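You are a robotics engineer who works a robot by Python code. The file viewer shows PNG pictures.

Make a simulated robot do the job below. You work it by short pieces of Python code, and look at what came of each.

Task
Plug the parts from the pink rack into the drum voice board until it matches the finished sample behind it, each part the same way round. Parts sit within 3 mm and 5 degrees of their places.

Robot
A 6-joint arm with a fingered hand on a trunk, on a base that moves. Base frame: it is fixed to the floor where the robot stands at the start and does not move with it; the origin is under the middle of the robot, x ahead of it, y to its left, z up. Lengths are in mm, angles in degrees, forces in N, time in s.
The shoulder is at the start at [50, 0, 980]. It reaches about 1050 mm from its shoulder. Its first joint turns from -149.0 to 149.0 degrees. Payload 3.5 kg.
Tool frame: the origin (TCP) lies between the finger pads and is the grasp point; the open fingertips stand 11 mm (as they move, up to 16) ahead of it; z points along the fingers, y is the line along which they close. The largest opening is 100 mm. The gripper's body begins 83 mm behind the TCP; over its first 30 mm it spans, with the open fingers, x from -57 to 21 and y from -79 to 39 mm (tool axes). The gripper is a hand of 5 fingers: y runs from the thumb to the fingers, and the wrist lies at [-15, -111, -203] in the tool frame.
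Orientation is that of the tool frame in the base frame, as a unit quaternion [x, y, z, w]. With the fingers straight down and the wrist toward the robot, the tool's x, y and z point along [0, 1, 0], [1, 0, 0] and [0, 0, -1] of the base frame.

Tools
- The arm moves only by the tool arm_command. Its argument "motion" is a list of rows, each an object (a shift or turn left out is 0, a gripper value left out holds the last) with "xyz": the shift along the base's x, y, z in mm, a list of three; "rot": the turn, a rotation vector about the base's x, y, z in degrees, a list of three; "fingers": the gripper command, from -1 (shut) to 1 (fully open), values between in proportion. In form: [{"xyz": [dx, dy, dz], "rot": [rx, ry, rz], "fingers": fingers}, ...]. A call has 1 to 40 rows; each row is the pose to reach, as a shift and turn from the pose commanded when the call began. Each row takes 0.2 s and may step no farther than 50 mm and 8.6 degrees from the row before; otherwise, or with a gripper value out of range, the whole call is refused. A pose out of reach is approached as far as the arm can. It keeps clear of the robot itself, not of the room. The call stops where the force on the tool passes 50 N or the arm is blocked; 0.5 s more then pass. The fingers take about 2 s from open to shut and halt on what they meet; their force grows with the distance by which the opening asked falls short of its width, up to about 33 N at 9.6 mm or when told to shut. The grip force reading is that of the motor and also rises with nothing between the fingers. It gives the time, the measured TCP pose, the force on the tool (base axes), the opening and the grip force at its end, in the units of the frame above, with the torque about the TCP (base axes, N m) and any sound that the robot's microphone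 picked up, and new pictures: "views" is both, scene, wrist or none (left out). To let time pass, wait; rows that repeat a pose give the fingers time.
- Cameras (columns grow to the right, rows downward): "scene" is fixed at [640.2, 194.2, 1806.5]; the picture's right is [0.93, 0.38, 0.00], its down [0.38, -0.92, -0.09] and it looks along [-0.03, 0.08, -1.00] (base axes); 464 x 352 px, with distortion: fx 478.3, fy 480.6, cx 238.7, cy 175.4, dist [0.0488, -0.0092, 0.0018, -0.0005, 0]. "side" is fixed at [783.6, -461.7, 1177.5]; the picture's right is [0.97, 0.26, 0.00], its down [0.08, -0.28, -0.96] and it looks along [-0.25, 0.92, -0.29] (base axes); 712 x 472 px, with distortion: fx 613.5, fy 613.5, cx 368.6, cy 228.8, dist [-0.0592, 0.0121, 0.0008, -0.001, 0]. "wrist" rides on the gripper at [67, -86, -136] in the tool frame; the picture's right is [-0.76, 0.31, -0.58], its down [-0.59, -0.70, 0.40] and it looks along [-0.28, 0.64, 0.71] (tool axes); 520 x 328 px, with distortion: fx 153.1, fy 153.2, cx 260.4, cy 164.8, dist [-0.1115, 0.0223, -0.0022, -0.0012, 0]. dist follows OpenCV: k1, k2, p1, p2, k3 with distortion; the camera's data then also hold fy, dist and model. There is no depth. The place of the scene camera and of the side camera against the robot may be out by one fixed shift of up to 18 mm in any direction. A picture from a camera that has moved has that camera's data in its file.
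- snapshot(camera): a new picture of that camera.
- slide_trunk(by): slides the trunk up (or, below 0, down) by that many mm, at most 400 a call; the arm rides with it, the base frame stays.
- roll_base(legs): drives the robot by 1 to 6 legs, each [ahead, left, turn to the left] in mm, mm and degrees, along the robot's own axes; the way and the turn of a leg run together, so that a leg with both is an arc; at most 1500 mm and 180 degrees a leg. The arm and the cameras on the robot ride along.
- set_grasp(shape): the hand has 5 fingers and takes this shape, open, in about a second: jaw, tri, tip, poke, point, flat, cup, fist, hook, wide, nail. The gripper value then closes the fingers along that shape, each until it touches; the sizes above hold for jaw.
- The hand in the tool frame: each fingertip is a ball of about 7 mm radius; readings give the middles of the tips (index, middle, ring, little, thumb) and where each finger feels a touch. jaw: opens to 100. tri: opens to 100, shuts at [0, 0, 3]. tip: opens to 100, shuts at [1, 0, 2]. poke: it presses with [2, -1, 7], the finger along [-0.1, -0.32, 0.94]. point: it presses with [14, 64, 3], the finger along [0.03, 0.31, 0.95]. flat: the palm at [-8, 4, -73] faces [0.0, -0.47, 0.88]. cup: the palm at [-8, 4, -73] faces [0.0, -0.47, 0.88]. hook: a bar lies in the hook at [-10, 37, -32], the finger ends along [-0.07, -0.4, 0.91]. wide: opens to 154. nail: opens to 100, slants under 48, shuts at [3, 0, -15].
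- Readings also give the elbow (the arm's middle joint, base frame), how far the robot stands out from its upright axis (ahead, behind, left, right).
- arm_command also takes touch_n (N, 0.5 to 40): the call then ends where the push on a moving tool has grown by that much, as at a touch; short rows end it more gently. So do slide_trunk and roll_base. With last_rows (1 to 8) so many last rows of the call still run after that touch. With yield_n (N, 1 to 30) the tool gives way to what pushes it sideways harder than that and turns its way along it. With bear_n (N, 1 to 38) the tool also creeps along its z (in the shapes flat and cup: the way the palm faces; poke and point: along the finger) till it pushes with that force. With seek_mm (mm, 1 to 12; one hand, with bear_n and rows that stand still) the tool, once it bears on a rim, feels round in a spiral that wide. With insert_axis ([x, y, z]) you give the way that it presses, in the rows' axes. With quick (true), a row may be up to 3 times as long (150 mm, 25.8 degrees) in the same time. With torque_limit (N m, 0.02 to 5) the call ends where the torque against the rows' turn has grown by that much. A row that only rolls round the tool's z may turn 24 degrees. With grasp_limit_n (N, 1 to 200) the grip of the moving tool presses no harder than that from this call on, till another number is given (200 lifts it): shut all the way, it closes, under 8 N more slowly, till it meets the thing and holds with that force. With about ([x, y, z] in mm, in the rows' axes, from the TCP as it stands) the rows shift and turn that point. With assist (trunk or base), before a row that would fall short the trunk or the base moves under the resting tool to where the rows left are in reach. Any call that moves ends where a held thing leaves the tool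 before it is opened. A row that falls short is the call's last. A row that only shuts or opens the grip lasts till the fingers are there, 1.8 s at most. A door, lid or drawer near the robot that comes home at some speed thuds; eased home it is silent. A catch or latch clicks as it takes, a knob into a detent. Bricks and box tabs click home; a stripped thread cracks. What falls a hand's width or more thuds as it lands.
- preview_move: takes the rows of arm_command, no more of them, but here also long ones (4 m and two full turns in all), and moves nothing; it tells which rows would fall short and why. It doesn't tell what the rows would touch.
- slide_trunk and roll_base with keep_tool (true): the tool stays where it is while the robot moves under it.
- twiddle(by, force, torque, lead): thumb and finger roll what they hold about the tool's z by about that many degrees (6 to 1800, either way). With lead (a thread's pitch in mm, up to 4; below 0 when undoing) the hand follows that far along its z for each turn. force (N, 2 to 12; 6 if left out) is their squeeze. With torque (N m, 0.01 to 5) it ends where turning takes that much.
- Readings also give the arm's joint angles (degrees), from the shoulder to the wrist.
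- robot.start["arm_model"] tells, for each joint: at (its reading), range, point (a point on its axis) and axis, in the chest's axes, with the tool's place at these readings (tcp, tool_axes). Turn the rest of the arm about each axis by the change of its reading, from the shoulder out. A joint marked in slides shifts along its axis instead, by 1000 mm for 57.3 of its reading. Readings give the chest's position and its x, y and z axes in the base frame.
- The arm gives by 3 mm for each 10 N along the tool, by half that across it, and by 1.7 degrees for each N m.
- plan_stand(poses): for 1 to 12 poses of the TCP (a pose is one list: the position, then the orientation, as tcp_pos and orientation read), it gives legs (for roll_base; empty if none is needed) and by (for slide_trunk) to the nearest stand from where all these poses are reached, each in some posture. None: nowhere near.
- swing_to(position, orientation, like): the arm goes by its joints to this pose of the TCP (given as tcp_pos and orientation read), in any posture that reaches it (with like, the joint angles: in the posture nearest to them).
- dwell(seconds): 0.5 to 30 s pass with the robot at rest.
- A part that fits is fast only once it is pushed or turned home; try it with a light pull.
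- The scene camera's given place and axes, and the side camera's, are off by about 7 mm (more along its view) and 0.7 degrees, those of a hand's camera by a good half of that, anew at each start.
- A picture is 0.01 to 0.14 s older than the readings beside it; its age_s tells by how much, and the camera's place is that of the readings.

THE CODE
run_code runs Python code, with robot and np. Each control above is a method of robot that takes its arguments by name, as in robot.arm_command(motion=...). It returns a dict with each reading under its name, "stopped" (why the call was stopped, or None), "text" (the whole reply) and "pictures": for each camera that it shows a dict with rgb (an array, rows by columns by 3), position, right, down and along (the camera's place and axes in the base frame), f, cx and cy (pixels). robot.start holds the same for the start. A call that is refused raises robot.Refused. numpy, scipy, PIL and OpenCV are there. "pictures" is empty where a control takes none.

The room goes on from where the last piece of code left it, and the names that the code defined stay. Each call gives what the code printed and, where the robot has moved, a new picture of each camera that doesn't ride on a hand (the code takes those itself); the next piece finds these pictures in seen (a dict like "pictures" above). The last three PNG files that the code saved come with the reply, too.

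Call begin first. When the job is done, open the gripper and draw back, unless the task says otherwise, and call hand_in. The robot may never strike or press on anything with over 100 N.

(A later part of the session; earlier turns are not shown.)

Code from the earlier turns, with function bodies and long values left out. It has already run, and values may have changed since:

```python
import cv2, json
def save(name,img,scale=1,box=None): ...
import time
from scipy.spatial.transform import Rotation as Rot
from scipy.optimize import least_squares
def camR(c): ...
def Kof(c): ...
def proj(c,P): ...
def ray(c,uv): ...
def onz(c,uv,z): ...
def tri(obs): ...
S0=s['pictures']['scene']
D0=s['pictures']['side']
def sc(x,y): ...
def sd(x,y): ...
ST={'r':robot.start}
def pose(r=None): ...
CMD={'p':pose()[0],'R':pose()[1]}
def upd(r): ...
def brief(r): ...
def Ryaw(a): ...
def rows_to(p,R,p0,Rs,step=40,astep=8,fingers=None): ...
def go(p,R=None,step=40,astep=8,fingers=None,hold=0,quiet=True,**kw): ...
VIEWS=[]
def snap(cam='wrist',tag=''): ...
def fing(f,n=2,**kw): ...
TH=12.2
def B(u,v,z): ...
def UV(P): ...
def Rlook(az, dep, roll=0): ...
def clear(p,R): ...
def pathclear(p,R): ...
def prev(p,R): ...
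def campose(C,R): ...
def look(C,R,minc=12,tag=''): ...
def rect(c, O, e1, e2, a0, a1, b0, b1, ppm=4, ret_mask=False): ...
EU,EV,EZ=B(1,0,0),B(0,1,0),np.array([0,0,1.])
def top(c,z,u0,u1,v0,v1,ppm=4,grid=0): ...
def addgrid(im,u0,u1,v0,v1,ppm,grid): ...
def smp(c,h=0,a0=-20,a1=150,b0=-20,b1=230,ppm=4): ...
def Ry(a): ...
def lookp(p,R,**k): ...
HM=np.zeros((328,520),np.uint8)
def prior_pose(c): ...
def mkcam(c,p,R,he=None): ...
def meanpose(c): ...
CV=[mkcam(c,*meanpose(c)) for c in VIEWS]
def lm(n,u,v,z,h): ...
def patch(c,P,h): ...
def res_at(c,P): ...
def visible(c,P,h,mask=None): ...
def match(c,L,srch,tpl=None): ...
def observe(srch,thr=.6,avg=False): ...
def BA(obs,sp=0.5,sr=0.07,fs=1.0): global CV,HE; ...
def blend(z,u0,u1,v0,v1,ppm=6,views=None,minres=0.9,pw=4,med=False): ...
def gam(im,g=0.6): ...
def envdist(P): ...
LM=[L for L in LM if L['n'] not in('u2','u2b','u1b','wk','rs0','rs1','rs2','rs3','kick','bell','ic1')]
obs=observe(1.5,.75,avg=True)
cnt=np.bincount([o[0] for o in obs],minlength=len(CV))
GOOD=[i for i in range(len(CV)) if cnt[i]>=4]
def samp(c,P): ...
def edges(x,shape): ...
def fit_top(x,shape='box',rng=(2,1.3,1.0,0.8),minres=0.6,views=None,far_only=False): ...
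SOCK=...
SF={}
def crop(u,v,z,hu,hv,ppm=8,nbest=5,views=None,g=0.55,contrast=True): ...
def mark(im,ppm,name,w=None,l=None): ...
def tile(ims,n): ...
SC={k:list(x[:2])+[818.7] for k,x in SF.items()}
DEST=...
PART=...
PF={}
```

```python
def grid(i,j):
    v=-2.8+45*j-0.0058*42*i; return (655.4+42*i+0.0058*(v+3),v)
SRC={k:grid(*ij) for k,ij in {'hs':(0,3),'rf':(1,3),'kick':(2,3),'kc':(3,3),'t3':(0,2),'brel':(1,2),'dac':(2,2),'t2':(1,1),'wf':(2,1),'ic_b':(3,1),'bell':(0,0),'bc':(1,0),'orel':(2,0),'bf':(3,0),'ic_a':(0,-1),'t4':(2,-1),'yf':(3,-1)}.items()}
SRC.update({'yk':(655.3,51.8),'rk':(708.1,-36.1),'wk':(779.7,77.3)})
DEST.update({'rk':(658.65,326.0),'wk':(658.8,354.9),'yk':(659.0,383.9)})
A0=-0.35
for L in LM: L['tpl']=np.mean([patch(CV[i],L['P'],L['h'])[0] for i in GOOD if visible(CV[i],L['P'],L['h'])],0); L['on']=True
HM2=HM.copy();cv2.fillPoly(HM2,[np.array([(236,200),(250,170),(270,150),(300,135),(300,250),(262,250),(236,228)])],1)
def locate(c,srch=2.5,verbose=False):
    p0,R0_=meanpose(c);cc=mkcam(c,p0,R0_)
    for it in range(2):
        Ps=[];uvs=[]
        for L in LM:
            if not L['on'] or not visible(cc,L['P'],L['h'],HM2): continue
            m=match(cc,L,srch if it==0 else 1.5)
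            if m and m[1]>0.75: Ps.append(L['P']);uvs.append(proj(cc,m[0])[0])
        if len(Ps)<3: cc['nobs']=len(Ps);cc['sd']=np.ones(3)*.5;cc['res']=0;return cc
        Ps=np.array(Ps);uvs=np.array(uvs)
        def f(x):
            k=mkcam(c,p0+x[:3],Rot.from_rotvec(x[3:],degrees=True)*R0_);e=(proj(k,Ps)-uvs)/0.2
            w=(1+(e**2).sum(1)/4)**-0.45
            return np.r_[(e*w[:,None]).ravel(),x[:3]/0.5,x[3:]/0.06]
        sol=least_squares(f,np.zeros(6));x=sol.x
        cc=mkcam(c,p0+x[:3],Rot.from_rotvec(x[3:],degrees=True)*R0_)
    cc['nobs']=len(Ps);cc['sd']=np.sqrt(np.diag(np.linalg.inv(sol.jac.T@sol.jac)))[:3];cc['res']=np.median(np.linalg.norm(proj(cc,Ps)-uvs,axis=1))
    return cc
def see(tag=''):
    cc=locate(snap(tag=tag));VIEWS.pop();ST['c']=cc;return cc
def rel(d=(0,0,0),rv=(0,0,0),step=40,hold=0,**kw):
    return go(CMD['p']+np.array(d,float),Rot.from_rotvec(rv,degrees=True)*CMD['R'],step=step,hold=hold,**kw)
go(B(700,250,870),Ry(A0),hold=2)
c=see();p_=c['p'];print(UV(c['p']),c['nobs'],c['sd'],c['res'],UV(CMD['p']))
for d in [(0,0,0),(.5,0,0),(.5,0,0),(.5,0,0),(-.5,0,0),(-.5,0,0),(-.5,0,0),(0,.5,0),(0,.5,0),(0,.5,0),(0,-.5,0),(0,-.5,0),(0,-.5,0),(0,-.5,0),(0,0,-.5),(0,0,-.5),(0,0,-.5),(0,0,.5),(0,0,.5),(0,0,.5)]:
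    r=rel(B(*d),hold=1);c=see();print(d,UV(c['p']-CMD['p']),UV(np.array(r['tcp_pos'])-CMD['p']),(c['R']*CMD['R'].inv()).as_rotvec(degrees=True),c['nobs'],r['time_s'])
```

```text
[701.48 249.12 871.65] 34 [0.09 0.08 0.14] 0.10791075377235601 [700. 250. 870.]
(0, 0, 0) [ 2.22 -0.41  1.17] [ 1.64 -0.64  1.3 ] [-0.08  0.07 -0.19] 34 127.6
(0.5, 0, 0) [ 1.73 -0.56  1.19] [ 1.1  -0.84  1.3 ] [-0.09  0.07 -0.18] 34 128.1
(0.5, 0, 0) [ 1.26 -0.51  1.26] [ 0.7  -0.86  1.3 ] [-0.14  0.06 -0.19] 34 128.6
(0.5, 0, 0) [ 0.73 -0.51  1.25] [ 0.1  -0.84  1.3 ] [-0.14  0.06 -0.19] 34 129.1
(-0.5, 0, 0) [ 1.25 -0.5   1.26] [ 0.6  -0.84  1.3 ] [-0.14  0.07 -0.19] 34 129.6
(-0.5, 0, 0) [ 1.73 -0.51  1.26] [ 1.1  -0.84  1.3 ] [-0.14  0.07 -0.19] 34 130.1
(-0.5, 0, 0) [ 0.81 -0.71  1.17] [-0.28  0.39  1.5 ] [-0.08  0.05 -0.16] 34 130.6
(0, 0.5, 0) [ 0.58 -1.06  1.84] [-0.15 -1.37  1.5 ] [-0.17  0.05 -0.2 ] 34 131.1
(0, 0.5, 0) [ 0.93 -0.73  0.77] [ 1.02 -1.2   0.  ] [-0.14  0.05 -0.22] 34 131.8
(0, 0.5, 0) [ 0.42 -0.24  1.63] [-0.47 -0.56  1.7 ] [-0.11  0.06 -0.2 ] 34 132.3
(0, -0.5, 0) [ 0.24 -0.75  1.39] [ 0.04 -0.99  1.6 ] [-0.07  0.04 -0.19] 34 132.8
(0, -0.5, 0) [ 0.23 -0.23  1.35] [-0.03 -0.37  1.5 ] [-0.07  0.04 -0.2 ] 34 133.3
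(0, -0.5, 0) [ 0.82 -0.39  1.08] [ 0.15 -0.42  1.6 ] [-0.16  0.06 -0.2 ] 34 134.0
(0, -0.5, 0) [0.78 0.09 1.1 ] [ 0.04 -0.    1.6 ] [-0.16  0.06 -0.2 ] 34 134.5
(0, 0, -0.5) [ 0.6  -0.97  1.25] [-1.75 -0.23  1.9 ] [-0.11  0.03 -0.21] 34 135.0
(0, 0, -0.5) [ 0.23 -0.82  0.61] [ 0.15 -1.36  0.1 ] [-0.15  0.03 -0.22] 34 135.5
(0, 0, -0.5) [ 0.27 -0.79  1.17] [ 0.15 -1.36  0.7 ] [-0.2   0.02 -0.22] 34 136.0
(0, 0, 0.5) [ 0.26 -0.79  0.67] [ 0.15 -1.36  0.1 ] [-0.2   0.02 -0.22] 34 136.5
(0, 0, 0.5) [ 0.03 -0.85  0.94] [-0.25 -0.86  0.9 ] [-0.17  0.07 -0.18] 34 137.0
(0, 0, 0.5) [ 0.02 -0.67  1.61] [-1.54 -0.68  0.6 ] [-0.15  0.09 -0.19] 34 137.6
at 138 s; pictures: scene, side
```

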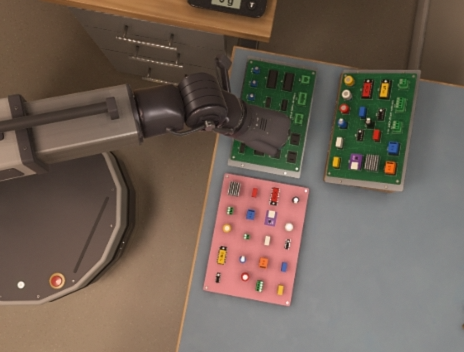

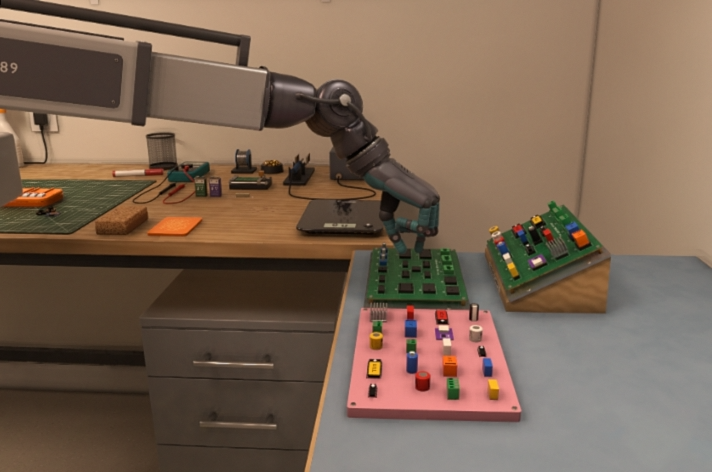

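```python
def servo(p,R=None,tol=0.3,n=8,gain=0.8,ztol=0.6,verbose=False):
    p=np.array(p,float)
    for i in range(n):
        c=see();e=p-c['p'];er=np.zeros(3) if R is None else (R*c['R'].inv()).as_rotvec(degrees=True)
        if verbose: print('  servo',UV(e),er,c['nobs'])
        if np.hypot(*e[:2])<tol and abs(e[2])<ztol and np.abs(er).max()<0.4: break
        if i<n-1: rel(e*gain,er*0.8*(np.abs(er)>0.2),hold=2,step=5)
    return c
def wf_(w): return w/50-1
def touch(r=None):
    r=r or ST['r']; return {k:v for k,v in r.items() if 'touch' in k or 'feel' in k}
u,v=SRC['yf']
go(B(u,v,880),Ry(A0));fing(wf_(17))
go(B(u,v,845),step=15,hold=2)
c=servo(B(u,v,845),Ry(A0),verbose=True)
print(ST['r']['fingertips'])
r=rel([0,0,-17],step=6,hold=2);c=see();print(UV(c['p']),r['wrist_force'])
im0=c['rgb']
r=rel([0,0,-10],step=0.7,touch_n=1.5);print(r['text']);c=see();print(UV(c['p']))
r=upd(robot.dwell(seconds=1));print(r['text']);c=see();print(UV(c['p']))
save('a.png',np.hstack([gam(im0[130:260,200:340]),gam(c['rgb'][130:260,200:340])]),5)
```

```text
servo [-1.38  0.62 -0.63] [ 0.03 -0.18  0.04] 8
  servo [-0.05 -0.08 -0.52] [ 0.01 -0.12  0.11] 9
[[1.0, 14.6, 3.5], [-8.4, -11.7, -31.9], [-24.9, -17.0, -40.9], [-32.9, -15.9, -49.3], [0.4, -15.2, 2.2]]
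[780.09 -48.84 828.36] [0.2, -0.7, 0.1]
STOPPED stopped in row 9: the force on the tool changed by as much as was asked; the commanded pose now lies on the row's line, as far along as the tool got
time_s: 145.6
tcp_pos: [773.3, 116.9, 824.2]
orientation: [0.631, 0.776, -0.002, -0.001]
wrist_force: [-0.7, -0.2, 1.3]
moment: [-0.01, 0.02, 0.02]
gripper_width: 23.4
gripper_force: 0.1
shape: tip
fingertips: [[1.0, 14.6, 3.5], [-8.4, -11.7, -31.9], [-24.9, -17.0, -40.9], [-32.9, -15.9, -49.3], [0.4, -15.2, 2.2]]
touch: [-, -, -, -, [3.2, -18.2, 12.3]]
joint angles: [-7.2, 76.3, 0.0, 9.3, 4.4, -39.6, -7.0]
elbow: [574.7, 67.0, 1049.0]
joints allow a turn about the tool's z of: [130.0, -110.0]
trunk travel left (down, up): [-675.0, 35.0]
robot x, y, heading: [4.1, -0.3, 0.1]
stands out: [818.0, 310.0, 310.0, 310.0]
chest position: [-0.8, 1.3, 1179.0]
chest axes: [[1.0, 0.0, 0.0006], [0.0, 1.0, -0.0008], [-0.0006, 0.0008, 1.0]]
stopped in row 9: the force on the tool changed by as much as was asked; the commanded pose now lies on the row's line, as far along as the tool got
[781.22 -48.92 824.65]
time_s: 146.6
tcp_pos: [773.1, 117.0, 824.2]
orientation: [0.631, 0.776, -0.001, -0.001]
wrist_force: [0.1, -0.2, -0.5]
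mean force: [-0.12, -0.16, 0.59]
moment: [0.0, 0.03, -0.01]
gripper_width: 24.5
gripper_force: 0.1
shape: tip
fingertips: [[1.0, 14.6, 3.5], [-8.4, -11.7, -31.9], [-24.9, -17.0, -40.9], [-32.9, -15.9, -49.3], [0.6, -16.0, 2.8]]
joint angles: [-7.2, 76.3, 0.0, 9.3, 4.4, -39.6, -6.9]
elbow: [574.7, 67.0, 1049.0]
trunk travel left (down, up): [-675.0, 35.0]
robot x, y, heading: [4.1, -0.3, 0.1]
stands out: [818.0, 310.0, 310.0, 310.0]
chest position: [-0.7, 1.3, 1179.0]
chest axes: [[1.0, 0.0, 0.0005], [0.0, 1.0, -0.0009], [-0.0005, 0.0009, 1.0]]
[780.97 -48.72 824.63]
at 147 s; pictures: scene, side, a.png
```

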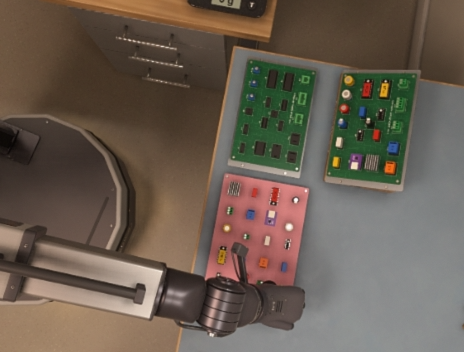

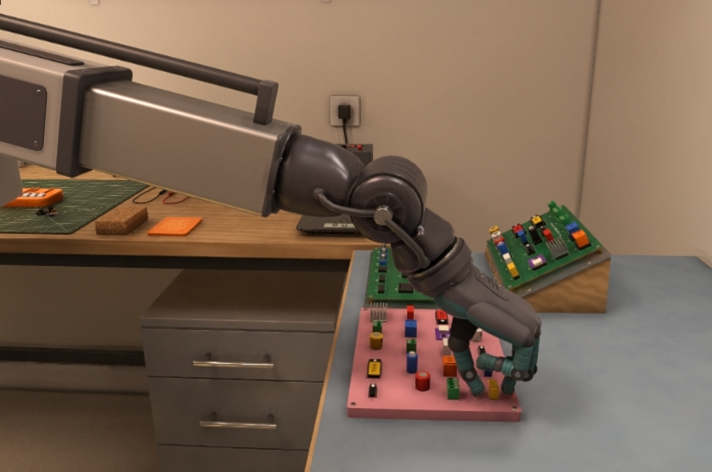

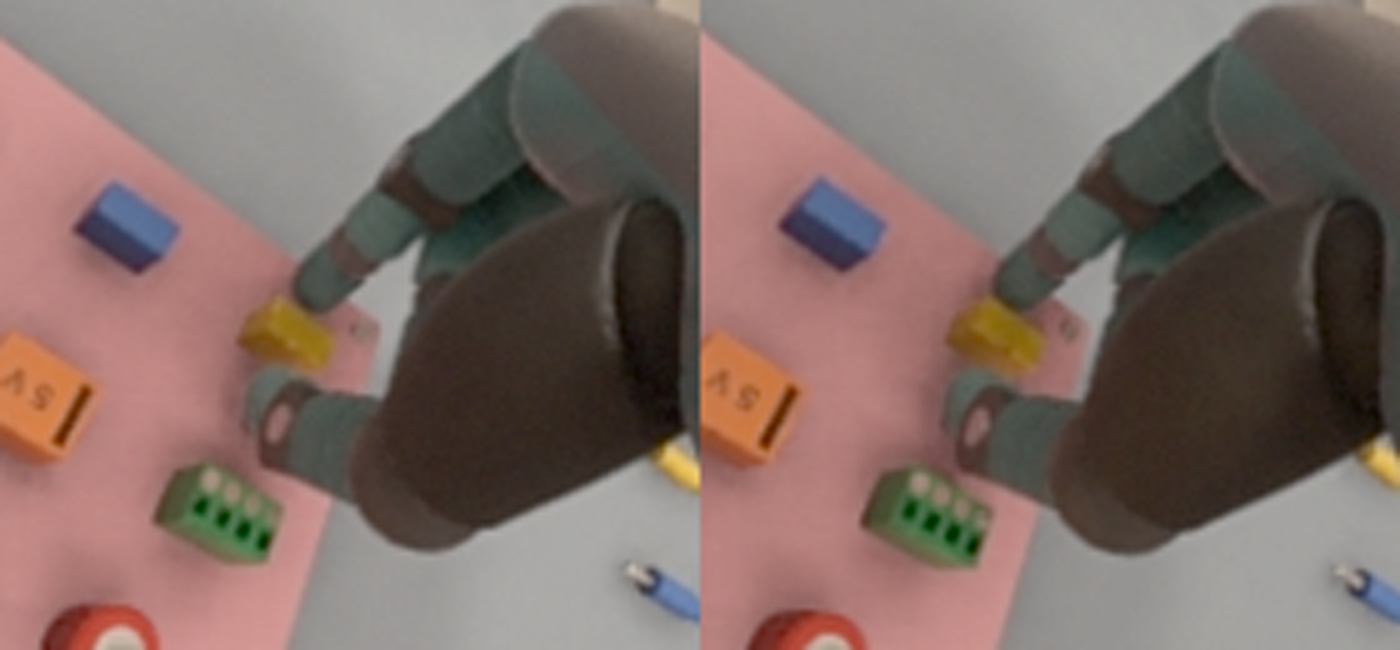

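```python
def info(r=None):
    r=r or ST['r'];t=[l for l in r['text'].split('\n') if l.startswith(('touch','sound','mean','heard')) or 'click' in l or 'thud' in l]
    print('t',r['time_s'],'p',UV(np.array(r['tcp_pos'])),'F',UV(np.array(r['wrist_force'])),'w',r['gripper_width'],'gf',r['gripper_force'],'tips',r['fingertips'][0],r['fingertips'][4],t,r['stopped'] or '')
rel([0,0,1.5],hold=2)
c=servo(B(u+0.4,v-0.3,825.8),Ry(A0),verbose=True);info()
r=fing(-1,n=3,grasp_limit_n=12);info()
c=see();print(UV(c['p']));im0=c['rgb']
for i in range(5):
    r=rel([0,0,2],step=1,hold=2);info()
r=rel([0,0,15],step=3,hold=2);info()
c=see();print(UV(c['p']))
save('a.png',np.hstack([gam(im0[150:240,220:310]),gam(c['rgb'][150:240,220:310])]),7)
```

```text
servo [0.58 0.12 0.14] [ 0.01 -0.17  0.08] 7
  servo [-0.01 -0.86  0.36] [-0.06 -0.18  0.12] 7
  servo [-0.22  0.36 -0.61] [-0.03 -0.2   0.1 ] 7
  servo [ 0.51  0.22 -0.12] [ 0.   -0.11  0.07] 7
  servo [-0.42  0.26  1.02] [ 0.01 -0.12  0.08] 7
  servo [-0.1  -0.54 -0.05] [ 0.02 -0.1   0.09] 7
  servo [-0.1  -0.55 -0.05] [ 0.02 -0.1   0.09] 7
  servo [0.44 0.58 0.18] [ 0.03 -0.11  0.07] 7
t 161.1 p [780.43 -50.16 825.6 ] F [ 0.59 -1.05 -0.6 ] w 24.5 gf 0.0 tips [1.0, 14.6, 3.5] [0.6, -16.0, 2.8] ['mean force: [0.32, -0.3, 0.0]'] 
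t 163.9 p [780.11 -50.19 825.7 ] F [-1.36 -0.12  0.3 ] w 15.2 gf 12.0 tips [2.1, 11.3, 3.5] [0.2, -6.8, 1.9] ['mean force: [-0.36, -0.05, 0.06]', 'touch: [[1.4, 7.1, 2.0], -, -, -, [1.0, -2.6, 3.0]]'] 
[780.78 -49.48 825.67]
t 165.2 p [780.08 -49.88 827.1 ] F [ 0.29 -0.57 -0.8 ] w 13.6 gf 11.7 tips [2.3, 11.9, 3.4] [0.2, -6.8, 1.9] ['mean force: [-0.07, 0.41, 0.44]', 'touch: [[1.7, 8.1, 1.7], -, -, -, [1.2, -1.9, 3.2]]'] 
t 166.2 p [779.65 -50.91 830.  ] F [-0.81 -1.87  0.  ] w 13.6 gf 12.3 tips [2.3, 11.9, 3.4] [0.2, -6.8, 1.9] ['mean force: [-0.09, -0.11, 0.28]', 'touch: [[2.2, 8.3, 2.4], -, -, -, [1.0, -1.0, 2.9]]'] 
t 167.1 p [780.99 -49.46 832.  ] F [ 0.2  -0.04  0.2 ] w 13.6 gf 11.8 tips [2.3, 11.9, 3.4] [0.2, -6.8, 1.9] ['mean force: [0.1, -0.45, 0.22]', 'touch: [[1.6, 7.8, 1.8], -, -, -, [1.2, -0.1, 3.2]]'] 
t 168.0 p [780.05 -50.48 833.2 ] F [ 0.44  0.62 -0.6 ] w 13.6 gf 11.7 tips [0.6, 12.5, 2.8] [0.2, -6.8, 1.9] ['mean force: [0.31, 0.17, 0.03]', 'touch: [[1.5, 7.6, 2.5], -, -, -, [0.5, -1.7, 2.5]]'] 
t 168.9 p [779.18 -49.78 834.4 ] F [-0.78  0.17  0.3 ] w 13.6 gf 11.2 tips [0.6, 12.5, 2.8] [0.2, -6.8, 1.9] ['mean force: [0.04, -0.15, -0.33]', 'touch: [[1.1, 8.1, 1.2], -, -, -, [1.3, -0.7, 2.7]]'] 
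t 170.4 p [780.02 -48.23 850.1 ] F [0.5 0.4 0.4] w 13.6 gf 12.1 tips [0.6, 12.5, 2.8] [0.2, -6.8, 1.9] ['mean force: [-0.12, 0.15, 0.04]', 'touch: [[1.1, 7.4, 1.8], -, -, -, [1.7, -1.5, 3.2]]'] 
[781.14 -48.8  850.82]
at 170 s; pictures: scene, side, a.png
```

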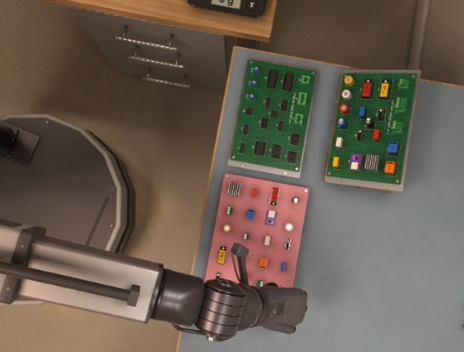

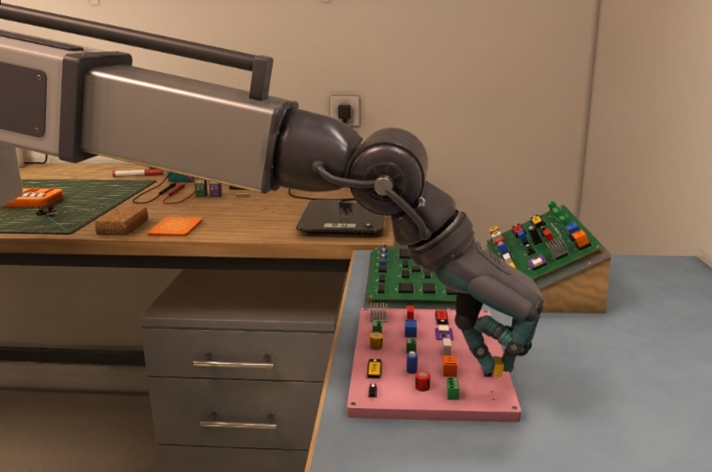

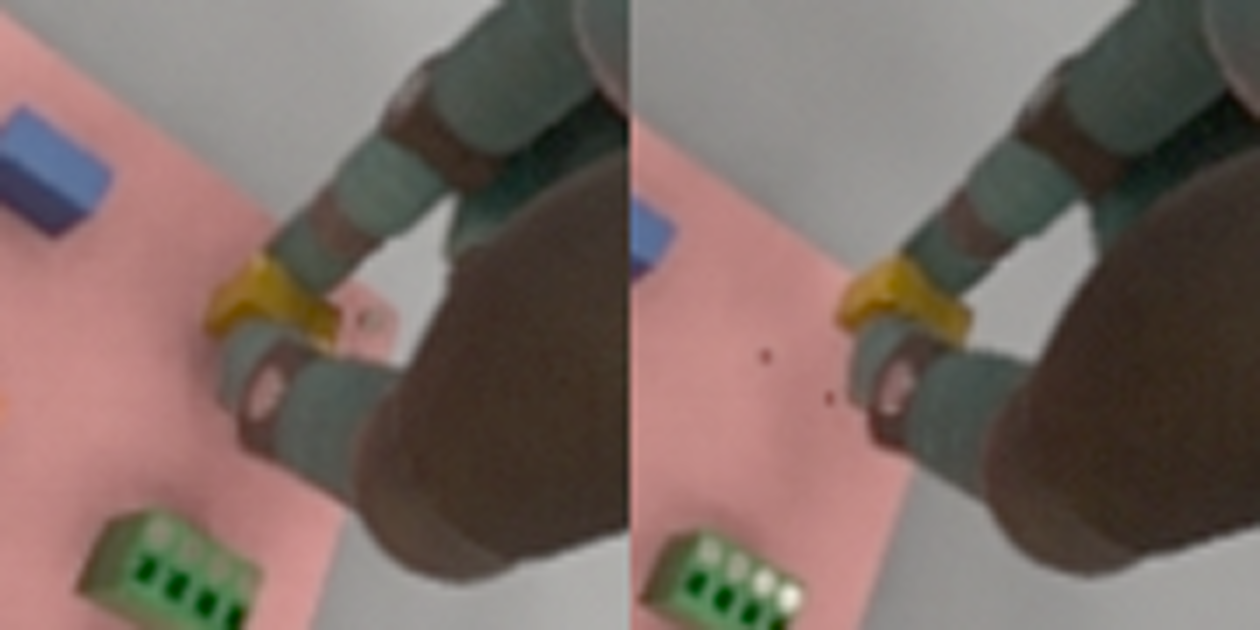

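```python
Pc=np.array([793,-441,1156.])
ims=[]
for i,c in enumerate(CV):
    q=camR(c)@(Pc-c['position'])
    if q[2]>0 and np.hypot(*q[:2])/q[2]<2:
        uv=proj(c,Pc)[0]
        if 10<uv[0]<510 and 10<uv[1]<318 and not HM[int(uv[1]),int(uv[0])]:
            im=c['rgb'].copy();cv2.circle(im,(int(uv[0]),int(uv[1])),12,(255,255,0),1);ims.append(im);print(i,end=' ')
save('a.png',tile(ims[:2]+ims[-2:],2),1.5)
def fixcam(c,x):
    d=dict(c);M=(Rot.from_rotvec(x[3:],degrees=True)*Rot.from_matrix(camR(c).T)).as_matrix()
    d['position']=c['position']+x[:3];d['right'],d['down'],d['along']=M.T;return d
SD=fixcam(D0,np.array([9,21,-22,0,0,0.]));SCN=fixcam(S0,np.array([9,21,-22,0,0,0.]))
pts={'rs0':((82,1239),(93,855)),'rs1':((487,1313),(738,872)),'rs2':((186,681),(141,477)),'rs3':((580,753),(623,487)),'bs0':((218,585),(163,427)),'bs1':((534,643),(536,432)),'bs3':((617,164),(491,240)),'bs2':((306,110),(178,238))}
PP={'rs0':(636.1,-70.7,813.4),'rs1':(799.2,-71.7,813.4),'rs2':(637.5,156.2,813.4),'rs3':(800.5,155.2,813.4),'bs0':(643.5,195.3,815.2),'bs1':(775.2,194.5,815.2),'bs2':(644.8,400.5,815.2),'bs3':(776.4,399.7,815.2)}
for nm,c0,k,fn in(('scene',S0,0,sc),('side',D0,1,sd)):
    P=np.array([B(*PP[n]) for n in pts]);U=np.array([fn(*pts[n][k]) for n in pts])
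    sol=least_squares(lambda x:np.r_[(proj(fixcam(c0,x),P)-U).ravel()/.5,(x[:3]-[5,15,-15])/12,x[3:]/.7],np.zeros(6));print(nm,sol.x,sol.fun[:16]*.5)
    if k: XSD=sol.x
    else: XSC=sol.x
```

```text
27 28 29 30 31 40 41 42 43 44 45 46 47 48 49 50 51 52 53 scene [  6.92  12.05 -16.22   0.51   0.09  -0.  ] [ 0.31 -0.15 -0.24  0.18  0.21 -0.27 -0.22 -0.35  0.    0.62 -0.04  0.51 -0.1  -0.16  0.08 -0.38]
side [  4.08  11.3  -10.76  -0.36  -0.1   -0.54] [-0.31  0.2   0.58 -0.26 -0.17  0.1  -0.34 -0.13 -0.14 -0.11 -0.29  0.34 -0.79  0.27  1.5  -0.42]
at 170 s; pictures: a.png
```

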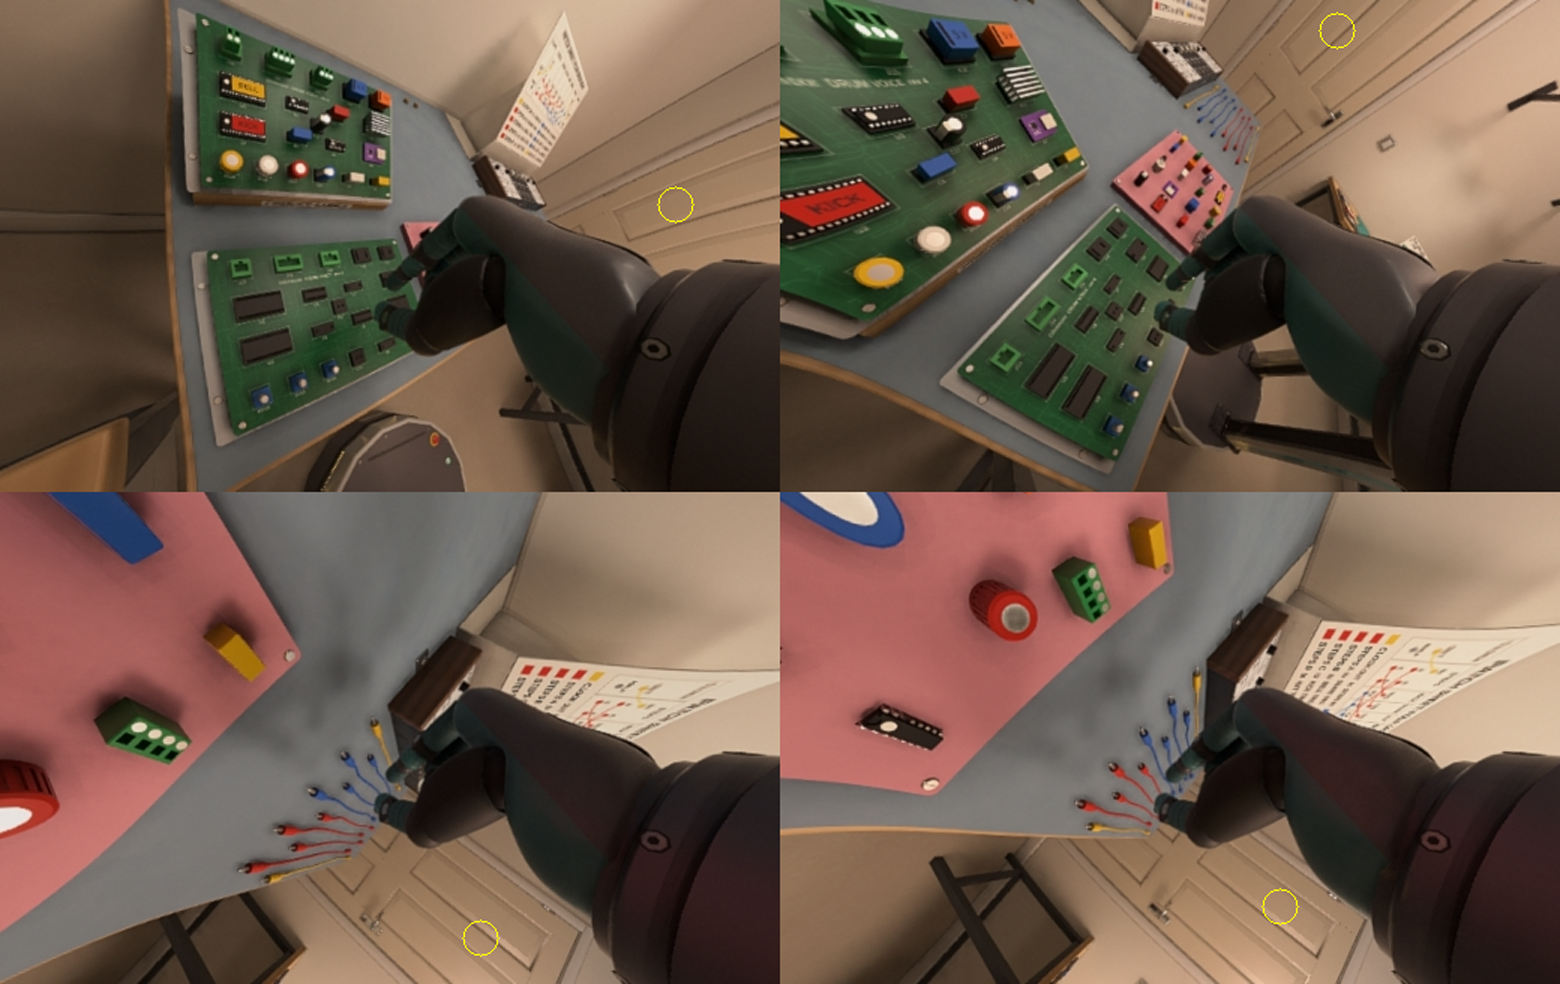

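```python
SD=fixcam(D0,XSD);SCN=fixcam(S0,XSC)
print(UV(SD['position']))
cu,cv_,cz=UV(SD['position'])
PI=B(cu,cv_+200,1150)
go(B(781,-48,950),step=25)
print(prev(PI,Ry(A0)))
def side(tag=''):
    w=snap('wrist');VIEWS.pop();p,R=meanpose(w)
    c=snap('side',tag);VIEWS.pop();c=fixcam(c,XSD);c['p']=p;c['R']=R;c['w']=mkcam(w,p,R);return c
def zoom(c,P,h=45,s=5):
    x,y=np.round(proj(c,P)[0]).astype(int);im=cv2.getRectSubPix(c['rgb'],(2*h,2*h),(float(x)-.5,float(y)-.5))
    return cv2.resize(im,None,fx=s,fy=s,interpolation=cv2.INTER_CUBIC)
IV=[]
for a in (0,-45,-90,45,90):
    go(PI,Ry(A0+a),step=30,astep=6,hold=2);IV.append(side());info()
save('a.png',tile([gam(zoom(c,c['p']+[0,0,-3],60,4),.7) for c in IV]+[gam(zoom(IV[0]['w'],IV[0]['p'],30,8),.7)],3))
```

```text
[ 674.71 -606.69 1166.74]
every row is in reach
fingertips at the last pose, as now bent (base frame): [[756.0, -250.0, 1146.0], [731.0, -266.0, 1198.0], [731.0, -281.0, 1204.0], [735.0, -290.0, 1212.0], [738.0, -255.0, 1147.0]]
t 175.9 p [ 674.34 -403.11 1148.3 ] F [-0.91  0.5   0.7 ] w 13.3 gf 12.1 tips [1.9, 11.5, 2.9] [0.2, -6.8, 1.9] ['mean force: [-0.01, -0.11, 0.06]', 'touch: [[1.4, 6.8, 1.7], -, -, -, [0.8, -1.9, 2.4]]'] 
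t 178.0 p [ 673.84 -406.38 1149.4 ] F [-0.29  0.57  1.2 ] w 12.7 gf 11.6 tips [1.9, 11.5, 2.9] [3.6, -7.0, 2.5] ['mean force: [0.05, -0.37, -0.08]', 'touch: [[1.7, 6.3, 2.3], -, -, -, [1.7, -1.6, 2.9]]'] 
t 180.2 p [ 673.83 -405.96 1149.5 ] F [ 0.17 -0.14  0.1 ] w 13.1 gf 12.1 tips [1.9, 11.5, 2.9] [1.4, -7.0, 2.9] ['mean force: [-0.56, -0.26, 0.04]', 'touch: [[1.8, 6.7, 1.5], -, -, -, [1.9, -1.8, 3.1]]'] 
t 184.6 p [ 676.07 -406.96 1148.6 ] F [0.13 0.59 0.2 ] w 13.2 gf 12.1 tips [1.9, 11.5, 2.9] [0.8, -8.2, 3.0] ['touch: [[2.4, 7.0, 2.5], -, -, -, [1.5, -1.6, 2.9]]'] 
t 184.9 p [ 675.82 -406.7  1148.7 ] F [ 0.2  -0.04  0.5 ] w 13.2 gf 11.5 tips [1.9, 11.5, 2.9] [0.8, -8.2, 3.0] ['touch: [[2.0, 7.0, 1.7], -, -, -, [1.5, -2.5, 2.6]]']
at 185 s; pictures: scene, side, a.png
```

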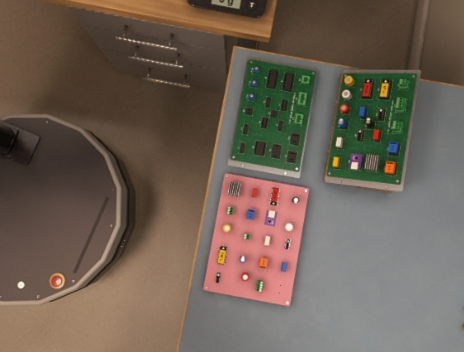

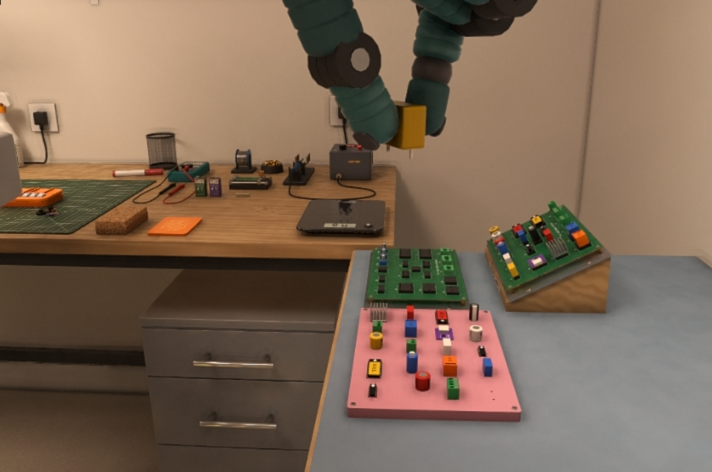

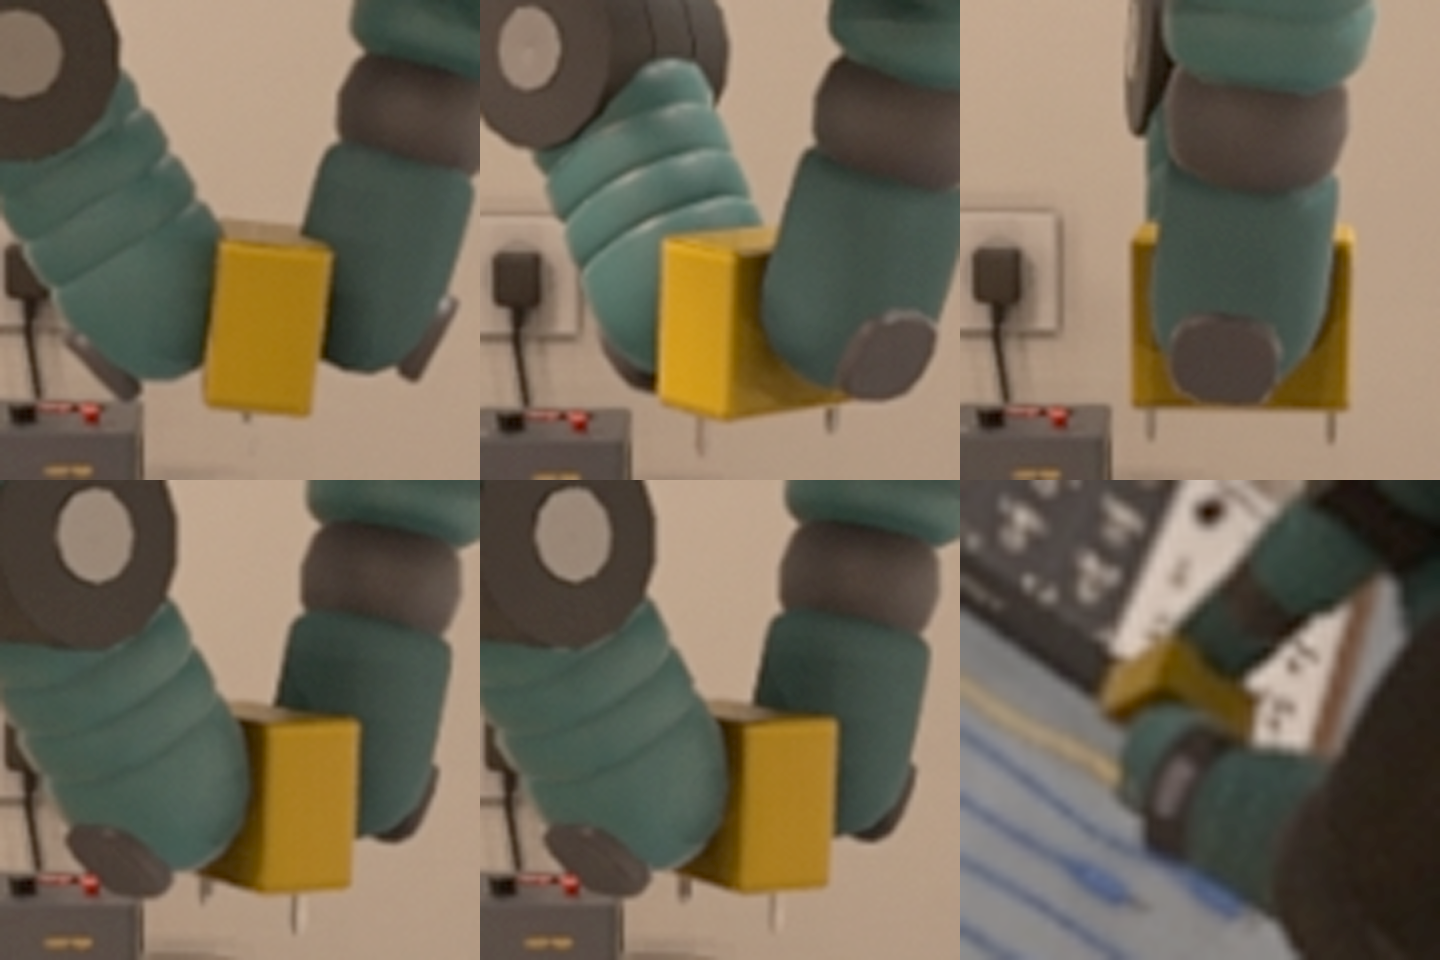

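```python
print(ST['r']['text'])
for c in IV: print(UV(c['p']),(c['R']*Ry(0).inv()).as_rotvec(degrees=True))
```

```text
time_s: 184.9
tcp_pos: [746.5, -254.7, 1148.7]
orientation: [0.417, 0.909, 0.004, -0.001]
wrist_force: [0.2, 0.0, 0.5]
moment: [0.0, 0.05, -0.01]
gripper_width: 13.2
gripper_force: 11.5
shape: tip
fingertips: [[1.9, 11.5, 2.9], [-8.3, -16.8, -49.5], [-23.1, -17.9, -54.6], [-32.5, -17.8, -62.6], [0.8, -8.2, 3.0]]
touch: [[2.0, 7.0, 1.7], -, -, -, [1.5, -2.5, 2.6]]
joint angles: [28.7, 103.5, 0.0, 14.3, 34.7, -89.0, -65.3]
elbow: [586.1, -294.8, 1327.9]
out of reach, approached as far as the arm can: row 1 (row 1: the arm would meet the robot's body; short by 0.0 mm and 6.0 degrees)
joints allow a turn about the tool's z of: [160.0, 0.0]
trunk travel left (down, up): [-675.0, 35.0]
robot x, y, heading: [4.1, -0.3, 0.1]
stands out: [803.0, 310.0, 310.0, 402.0]
chest position: [-0.3, -0.3, 1180.3]
chest axes: [[1.0, 0.0, 0.0005], [0.0, 1.0, 0.0], [-0.0005, 0.0, 1.0]]
[ 675.44 -403.41 1149.02] [ 0.12  0.01 -0.4 ]
[ 674.7  -405.93 1149.91] [  0.2   -0.23 -45.02]
[ 674.84 -405.9  1149.68] [  0.12  -0.43 -90.42]
[ 675.6  -407.19 1148.73] [ 0.4  -0.12 28.58]
[ 675.38 -406.91 1148.81] [ 0.49 -0.11 28.51]
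at 185 s; pictures: none, as the robot has not moved
```

```python
def go(p,R=None,step=40,astep=8,fingers=None,hold=0,quiet=True,**kw):
    R=CMD['R'] if R is None else R
    rows=rows_to(p,R,CMD['p'],CMD['R'],step,astep,fingers)
    rows+= [dict(rows[-1])]*hold
    assert len(rows)<=40,len(rows)
    r=upd(robot.arm_command(motion=rows,**kw))
    short=[l for l in r['text'].split('\n') if 'out of reach' in l]
    if r['stopped'] or short:
        CMD['p'],CMD['R']=pose(r)
        if short: raise Exception(short[0])
        if 'as much as was asked' not in r['stopped']: print('STOPPED',r['stopped'])
    else:
        CMD['p']=np.array(p,float);CMD['R']=R
    for l in r['text'].split('\n'):
        if any(w in l for w in('sound','click','thud','heard')): print('   >>',l)
    if not quiet: brief(r)
    return r
CMD['p'],CMD['R']=pose()
# part frame: origin at the middle of the base (seat) plane, x=+u, y=+v, z up as it lay on the rack
def box_edges(w,l,z0,z1,cx=0,cy=0,top=True,bottom=True,vert=True,n=8):
    out=[];t=np.linspace(-.85,.85,n)[:,None];c=np.array([cx,cy,0.]);X,Y,Z=np.eye(3);zm=(z0+z1)/2;h=z1-z0
    for s in(-1,1):
        for z,nz,on in((z0,-1,bottom),(z1,1,top)):
            if on:
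                out.append((c+X*s*w/2+Z*z+Y*t*l/2,Y,X*s,Z*nz));out.append((c+Y*s*l/2+Z*z+X*t*w/2,X,Y*s,Z*nz))
        if vert:
            for s2 in(-1,1): out.append((c+X*s*w/2+Y*s2*l/2+Z*zm+Z*t*h/2,Z,X*s,Y*s2))
    P=np.vstack([o[0] for o in out]);T=np.vstack([np.tile(o[1],(n,1)) for o in out]);N1=np.vstack([np.tile(o[2],(n,1)) for o in out]);N2=np.vstack([np.tile(o[3],(n,1)) for o in out])
    return P,T,N1,N2
def circ_edges(r,z,nz,n=28,flat=False):
    a=np.linspace(0,2*np.pi,n,endpoint=False);N=np.c_[np.cos(a),np.sin(a),0*a];T=np.c_[-np.sin(a),np.cos(a),0*a];Z=np.tile([0,0,nz*1.],(n,1))
    return N*r+[0,0,z],T,(Z if flat else N),Z
def cat(*E): return tuple(np.vstack([e[i] for e in E]) for i in range(4))
def model_pts(M,Cp):
    P,T,N1,N2=M['E']
    for r,z0,z1 in M.get('cyl',[]):
        d=np.hypot(*Cp[:2]);a0=np.arctan2(Cp[1],Cp[0]);da=np.arccos(min(r/d,1))
        for s in(-1,1):
            n=np.array([np.cos(a0+s*da),np.sin(a0+s*da),0]);zz=np.linspace(z0+1,z1-1,12)
            P=np.r_[P,n*r+zz[:,None]*[0,0,1]];T=np.r_[T,np.tile([0,0,1.],(12,1))];v=np.r_[Cp[:2]/d,0];N1=np.r_[N1,np.tile(v,(12,1))];N2=np.r_[N2,np.tile(-v,(12,1))]
    V=Cp-P;V/=np.linalg.norm(V,axis=1,keepdims=True);a=(V*N1).sum(1);b=(V*N2).sum(1)
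    vis=(a>0.02)|(b>0.02); sil=~((a>0.02)&(b>0.02))
    for lo,hi in M.get('occ',[]):
        lo=np.array(lo)+.2;hi=np.array(hi)-.2;t0=(lo-P)/V;t1=(hi-P)/V;tn=np.minimum(t0,t1).max(1);tf=np.maximum(t0,t1).min(1);vis&=~((tf>tn)&(tf>0))
    return P[vis],T[vis],sil[vis]
def occluded(Pt,Ct,tips,shape='tip'):
    caps=[(np.array(tips[0]),np.array([0.03,.17,-.98]),7.4),(np.array(tips[4]),np.array([0,-.5,-.86]),8.6)]
    if shape=='nail': caps=[(np.array(tips[0]),np.array([0,.62,-.78]),7.4),(np.array(tips[4]),np.array([0,-1,-.05]),8.6)]
    V=Ct-Pt;V/=np.linalg.norm(V,axis=1,keepdims=True);occ=np.zeros(len(Pt),bool)
    for c0,d,r in caps:
        for s in np.arange(0,32,3.):
            q=c0+d*s-Pt;t=(q*V).sum(1).clip(0);occ|=np.linalg.norm(q-V*t[:,None],axis=1)<r+s*0.03
    return occ
def tocam_tool(c,p,R,dp=np.zeros(3)):
    d=dict(c);Ri=R.inv();d['position']=Ri.apply(c['position']-p-dp);d['right'],d['down'],d['along']=Ri.apply(camR(c));return d
def applyx(X0,x):
    t,R=X0;return t+x[:3],Rot.from_rotvec(x[3:6],degrees=True)*R
def prep(c):
    if 'f32' not in c or c.get('f32id')!=id(c['rgb']):
        c['f32']=(255*(c['rgb']/255.)**0.7).astype(np.float32);c['f32id']=id(c['rgb'])
    return c
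def samp2(c,uv):
    sh=uv.shape[:-1];u=uv.reshape(-1,2).astype(np.float32);n=len(u);u=np.r_[u,np.zeros(((-n)%100,2),np.float32)].reshape(-1,100,2)
    return cv2.remap(c['f32'],u[...,0],u[...,1],cv2.INTER_CUBIC).reshape(-1,3)[:n].reshape(*sh,3)
def view_pts(M,ct,X,tips,shape):
    t,R=X;P,T,sil=model_pts(M,R.inv().apply(ct['position']-t));Pt=R.apply(P)+t
    ok=~occluded(Pt,ct['position'],tips,shape) if tips is not None else np.ones(len(P),bool)
    P,T,sil,Pt=P[ok],T[ok],sil[ok],Pt[ok]
    if len(P)==0: return P,np.zeros((0,2)),np.zeros((0,2)),sil
    uv=proj(ct,Pt);tt=proj(ct,Pt+R.apply(T)*.5)-uv;ln=np.linalg.norm(tt,axis=1,keepdims=True);tt/=ln
    return P,uv,np.c_[-tt[:,1],tt[:,0]],sil
def coarse(M,ct,X,tips,shape,rng=12):
    P,uv,n,sil=view_pts(M,ct,X,tips,shape);g=np.arange(-rng,rng+1.);D=np.stack(np.meshgrid(g,g),-1).reshape(-1,2)
    q=uv[None]+D[:,None];gr=np.linalg.norm(samp2(ct,q+n*1.5)-samp2(ct,q-n*1.5),axis=-1)
    s=(np.minimum(gr,40)*np.where(sil,1,.6)).mean(1);s=cv2.GaussianBlur(s.reshape(len(g),-1),(0,0),.7).ravel()*(1-0.15*(D**2).sum(1)/rng**2)
    return D[s.argmax()]
def fit_hand(M,views,X0,tips,shape='tip',wrist=None,cal=False,rs=(5,4,3,2,2,1.5),do_coarse=True,sig0=(2,2,2,8,8,8),sv=0.4):
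    nv=len(views);x=np.zeros(6+3*nv+3)
    for c in views: prep(c)
    if wrist is not None: prep(wrist);wt=tocam_tool(wrist,wrist['p'],wrist['R'])
    def cams(x):
        cs=[tocam_tool(c,c['p'],c['R'],x[6+3*i:9+3*i]-x[-3:]) for i,c in enumerate(views)]
        return cs+([wt] if wrist is not None else [])
    def solve(O,x,robust=True):
        def f(y):
            t,R=applyx(X0,y);r=[]
            for ct,o in zip(cams(y),O):
                if o is None: continue
                P,n,q,w=o;e=((proj(ct,R.apply(P)+t)-q)*n).sum(1)*w
                r.append(e*(1+e**2/1.0)**-.4 if robust else e)
            return np.r_[np.concatenate(r),y[:6]/sig0,y[6:-3]/sv,y[-3:]/(8 if cal else .01)]
        sol=least_squares(f,x,method='lm');return sol
    if do_coarse:
        O=[]
        for i,ct in enumerate(cams(x)):
            if i>=nv: O.append(None);continue
            d=coarse(M,ct,X0,tips,shape,20 if cal else 10);P,uv,n,sil=view_pts(M,ct,X0,tips,shape);O.append((P,n,uv+d,np.ones(len(P))*.3))
        x=solve(O,x,False).x
    for it,r in enumerate(rs):
        O=[];X=applyx(X0,x)
        for i,ct in enumerate(cams(x)):
            isw=i>=nv
            if isw and it<2: O.append(None);continue
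            P,uv,n,sil=view_pts(M,ct,X,tips,shape);rr=r*(.7 if isw else 1)+.5
            if len(P)==0: O.append(None);continue
            ss=np.arange(-rr-.6,rr+.61,.15);tt=np.c_[n[:,1],-n[:,0]]
            pr=sum(samp2(ct,uv[:,None]+n[:,None]*ss[None,:,None]+tt[:,None]*k*(.5 if isw else 1)) for k in(-1,0,1))/3
            g=np.linalg.norm(pr[:,8:]-pr[:,:-8],axis=-1);s2=ss[4:-4];j=(g*np.exp(-.5*(s2/(1.3*rr))**2)).argmax(1);gm=g[np.arange(len(j)),j]
            ok=(j>0)&(j<len(s2)-1)&(gm>5)
            w=np.minimum(gm/20,1)/(0.35 if isw else max(.6,r/2.5))
            O.append((P[ok],n[ok],(uv+n*s2[j][:,None])[ok],w[ok]) if ok.any() else None)
        sol=solve(O,x);x=sol.x
    X=applyx(X0,x);sd=np.sqrt(np.diag(np.linalg.inv(sol.jac.T@sol.jac)))[:6]
    return X,x,cams(x),sd
def overlay(M,cs,X,tips,shape='tip',n=4,size=400):
    ims=[]
    for ct in cs:
        t,R=X;ctr=t+R.apply([0,0,M['h']/2]);h=int(M.get('view',17)*ct['f']/np.linalg.norm(ctr-ct['position']));s=size/(2*h)
        x,y=np.round(proj(ct,ctr)[0]).astype(int);im=cv2.getRectSubPix(ct['rgb'],(2*h,2*h),(float(x)-.5,float(y)-.5));im=gam(cv2.resize(im,(size,size),interpolation=cv2.INTER_CUBIC),.65)
        P,uv,nn,sil=view_pts(M,ct,X,tips,shape)
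        for q in uv: cv2.circle(im,tuple(np.round((q-[x-h,y-h]+.5)*s-.5).astype(int).tolist()),1,(0,255,255),-1)
        if 'pins' in M:
            for q in proj(ct,R.apply(np.array(M['pins'],float))+t): cv2.circle(im,tuple(np.round((q-[x-h,y-h]+.5)*s-.5).astype(int).tolist()),3,(255,0,255),1)
        ims.append(im)
    return tile(ims,n)
def showX(X,Rg):
    t,R=X;print('base in tool',t,'tilt (u,v,z as held upright)',UV((Rg*R*Rot.from_euler('z',TH+A0,degrees=True).inv()).as_rotvec(degrees=True)))
ZR=812.3
FILM={'E':box_edges(8.7,17.8,0,14),'h':14,'pins':[(0,7.5,-3),(0,-7.5,-3)]}
RP=Rot.from_euler('z',TH+A0,degrees=True)
Rg=Ry(A0);X0=(Rg.inv().apply(B(*SRC['yf'],ZR)-B(780.8,-49.5,825.7))+[0,2,0],Rg.inv()*RP)
tips=ST['r']['fingertips']
t=time.time();X,x,cs,sd=fit_hand(FILM,IV[:4],X0,tips,wrist=IV[0]['w'],cal=True,sig0=(.7,2,.5,8,8,8));print(time.time()-t)
showX(X0,Rg);showX(X,Rg);print(x[6:],sd)
save('a.png',overlay(FILM,cs,X,tips,n=3,size=480))
```

```text
1.243462324142456
base in tool [ 0.97  2.33 13.4 ] tilt (u,v,z as held upright) [0. 0. 0.]
base in tool [ 1.89  1.27 12.82] tilt (u,v,z as held upright) [ 0.17  2.96 -1.56]
[-0.45 -0.24 -0.01  0.57  0.14 -0.14  0.16  0.13  0.18 -0.28 -0.01 -0.04  0.67 -9.32  4.55] [0.16 0.26 0.35 0.46 0.24 0.57]
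at 185 s; pictures: a.png
```

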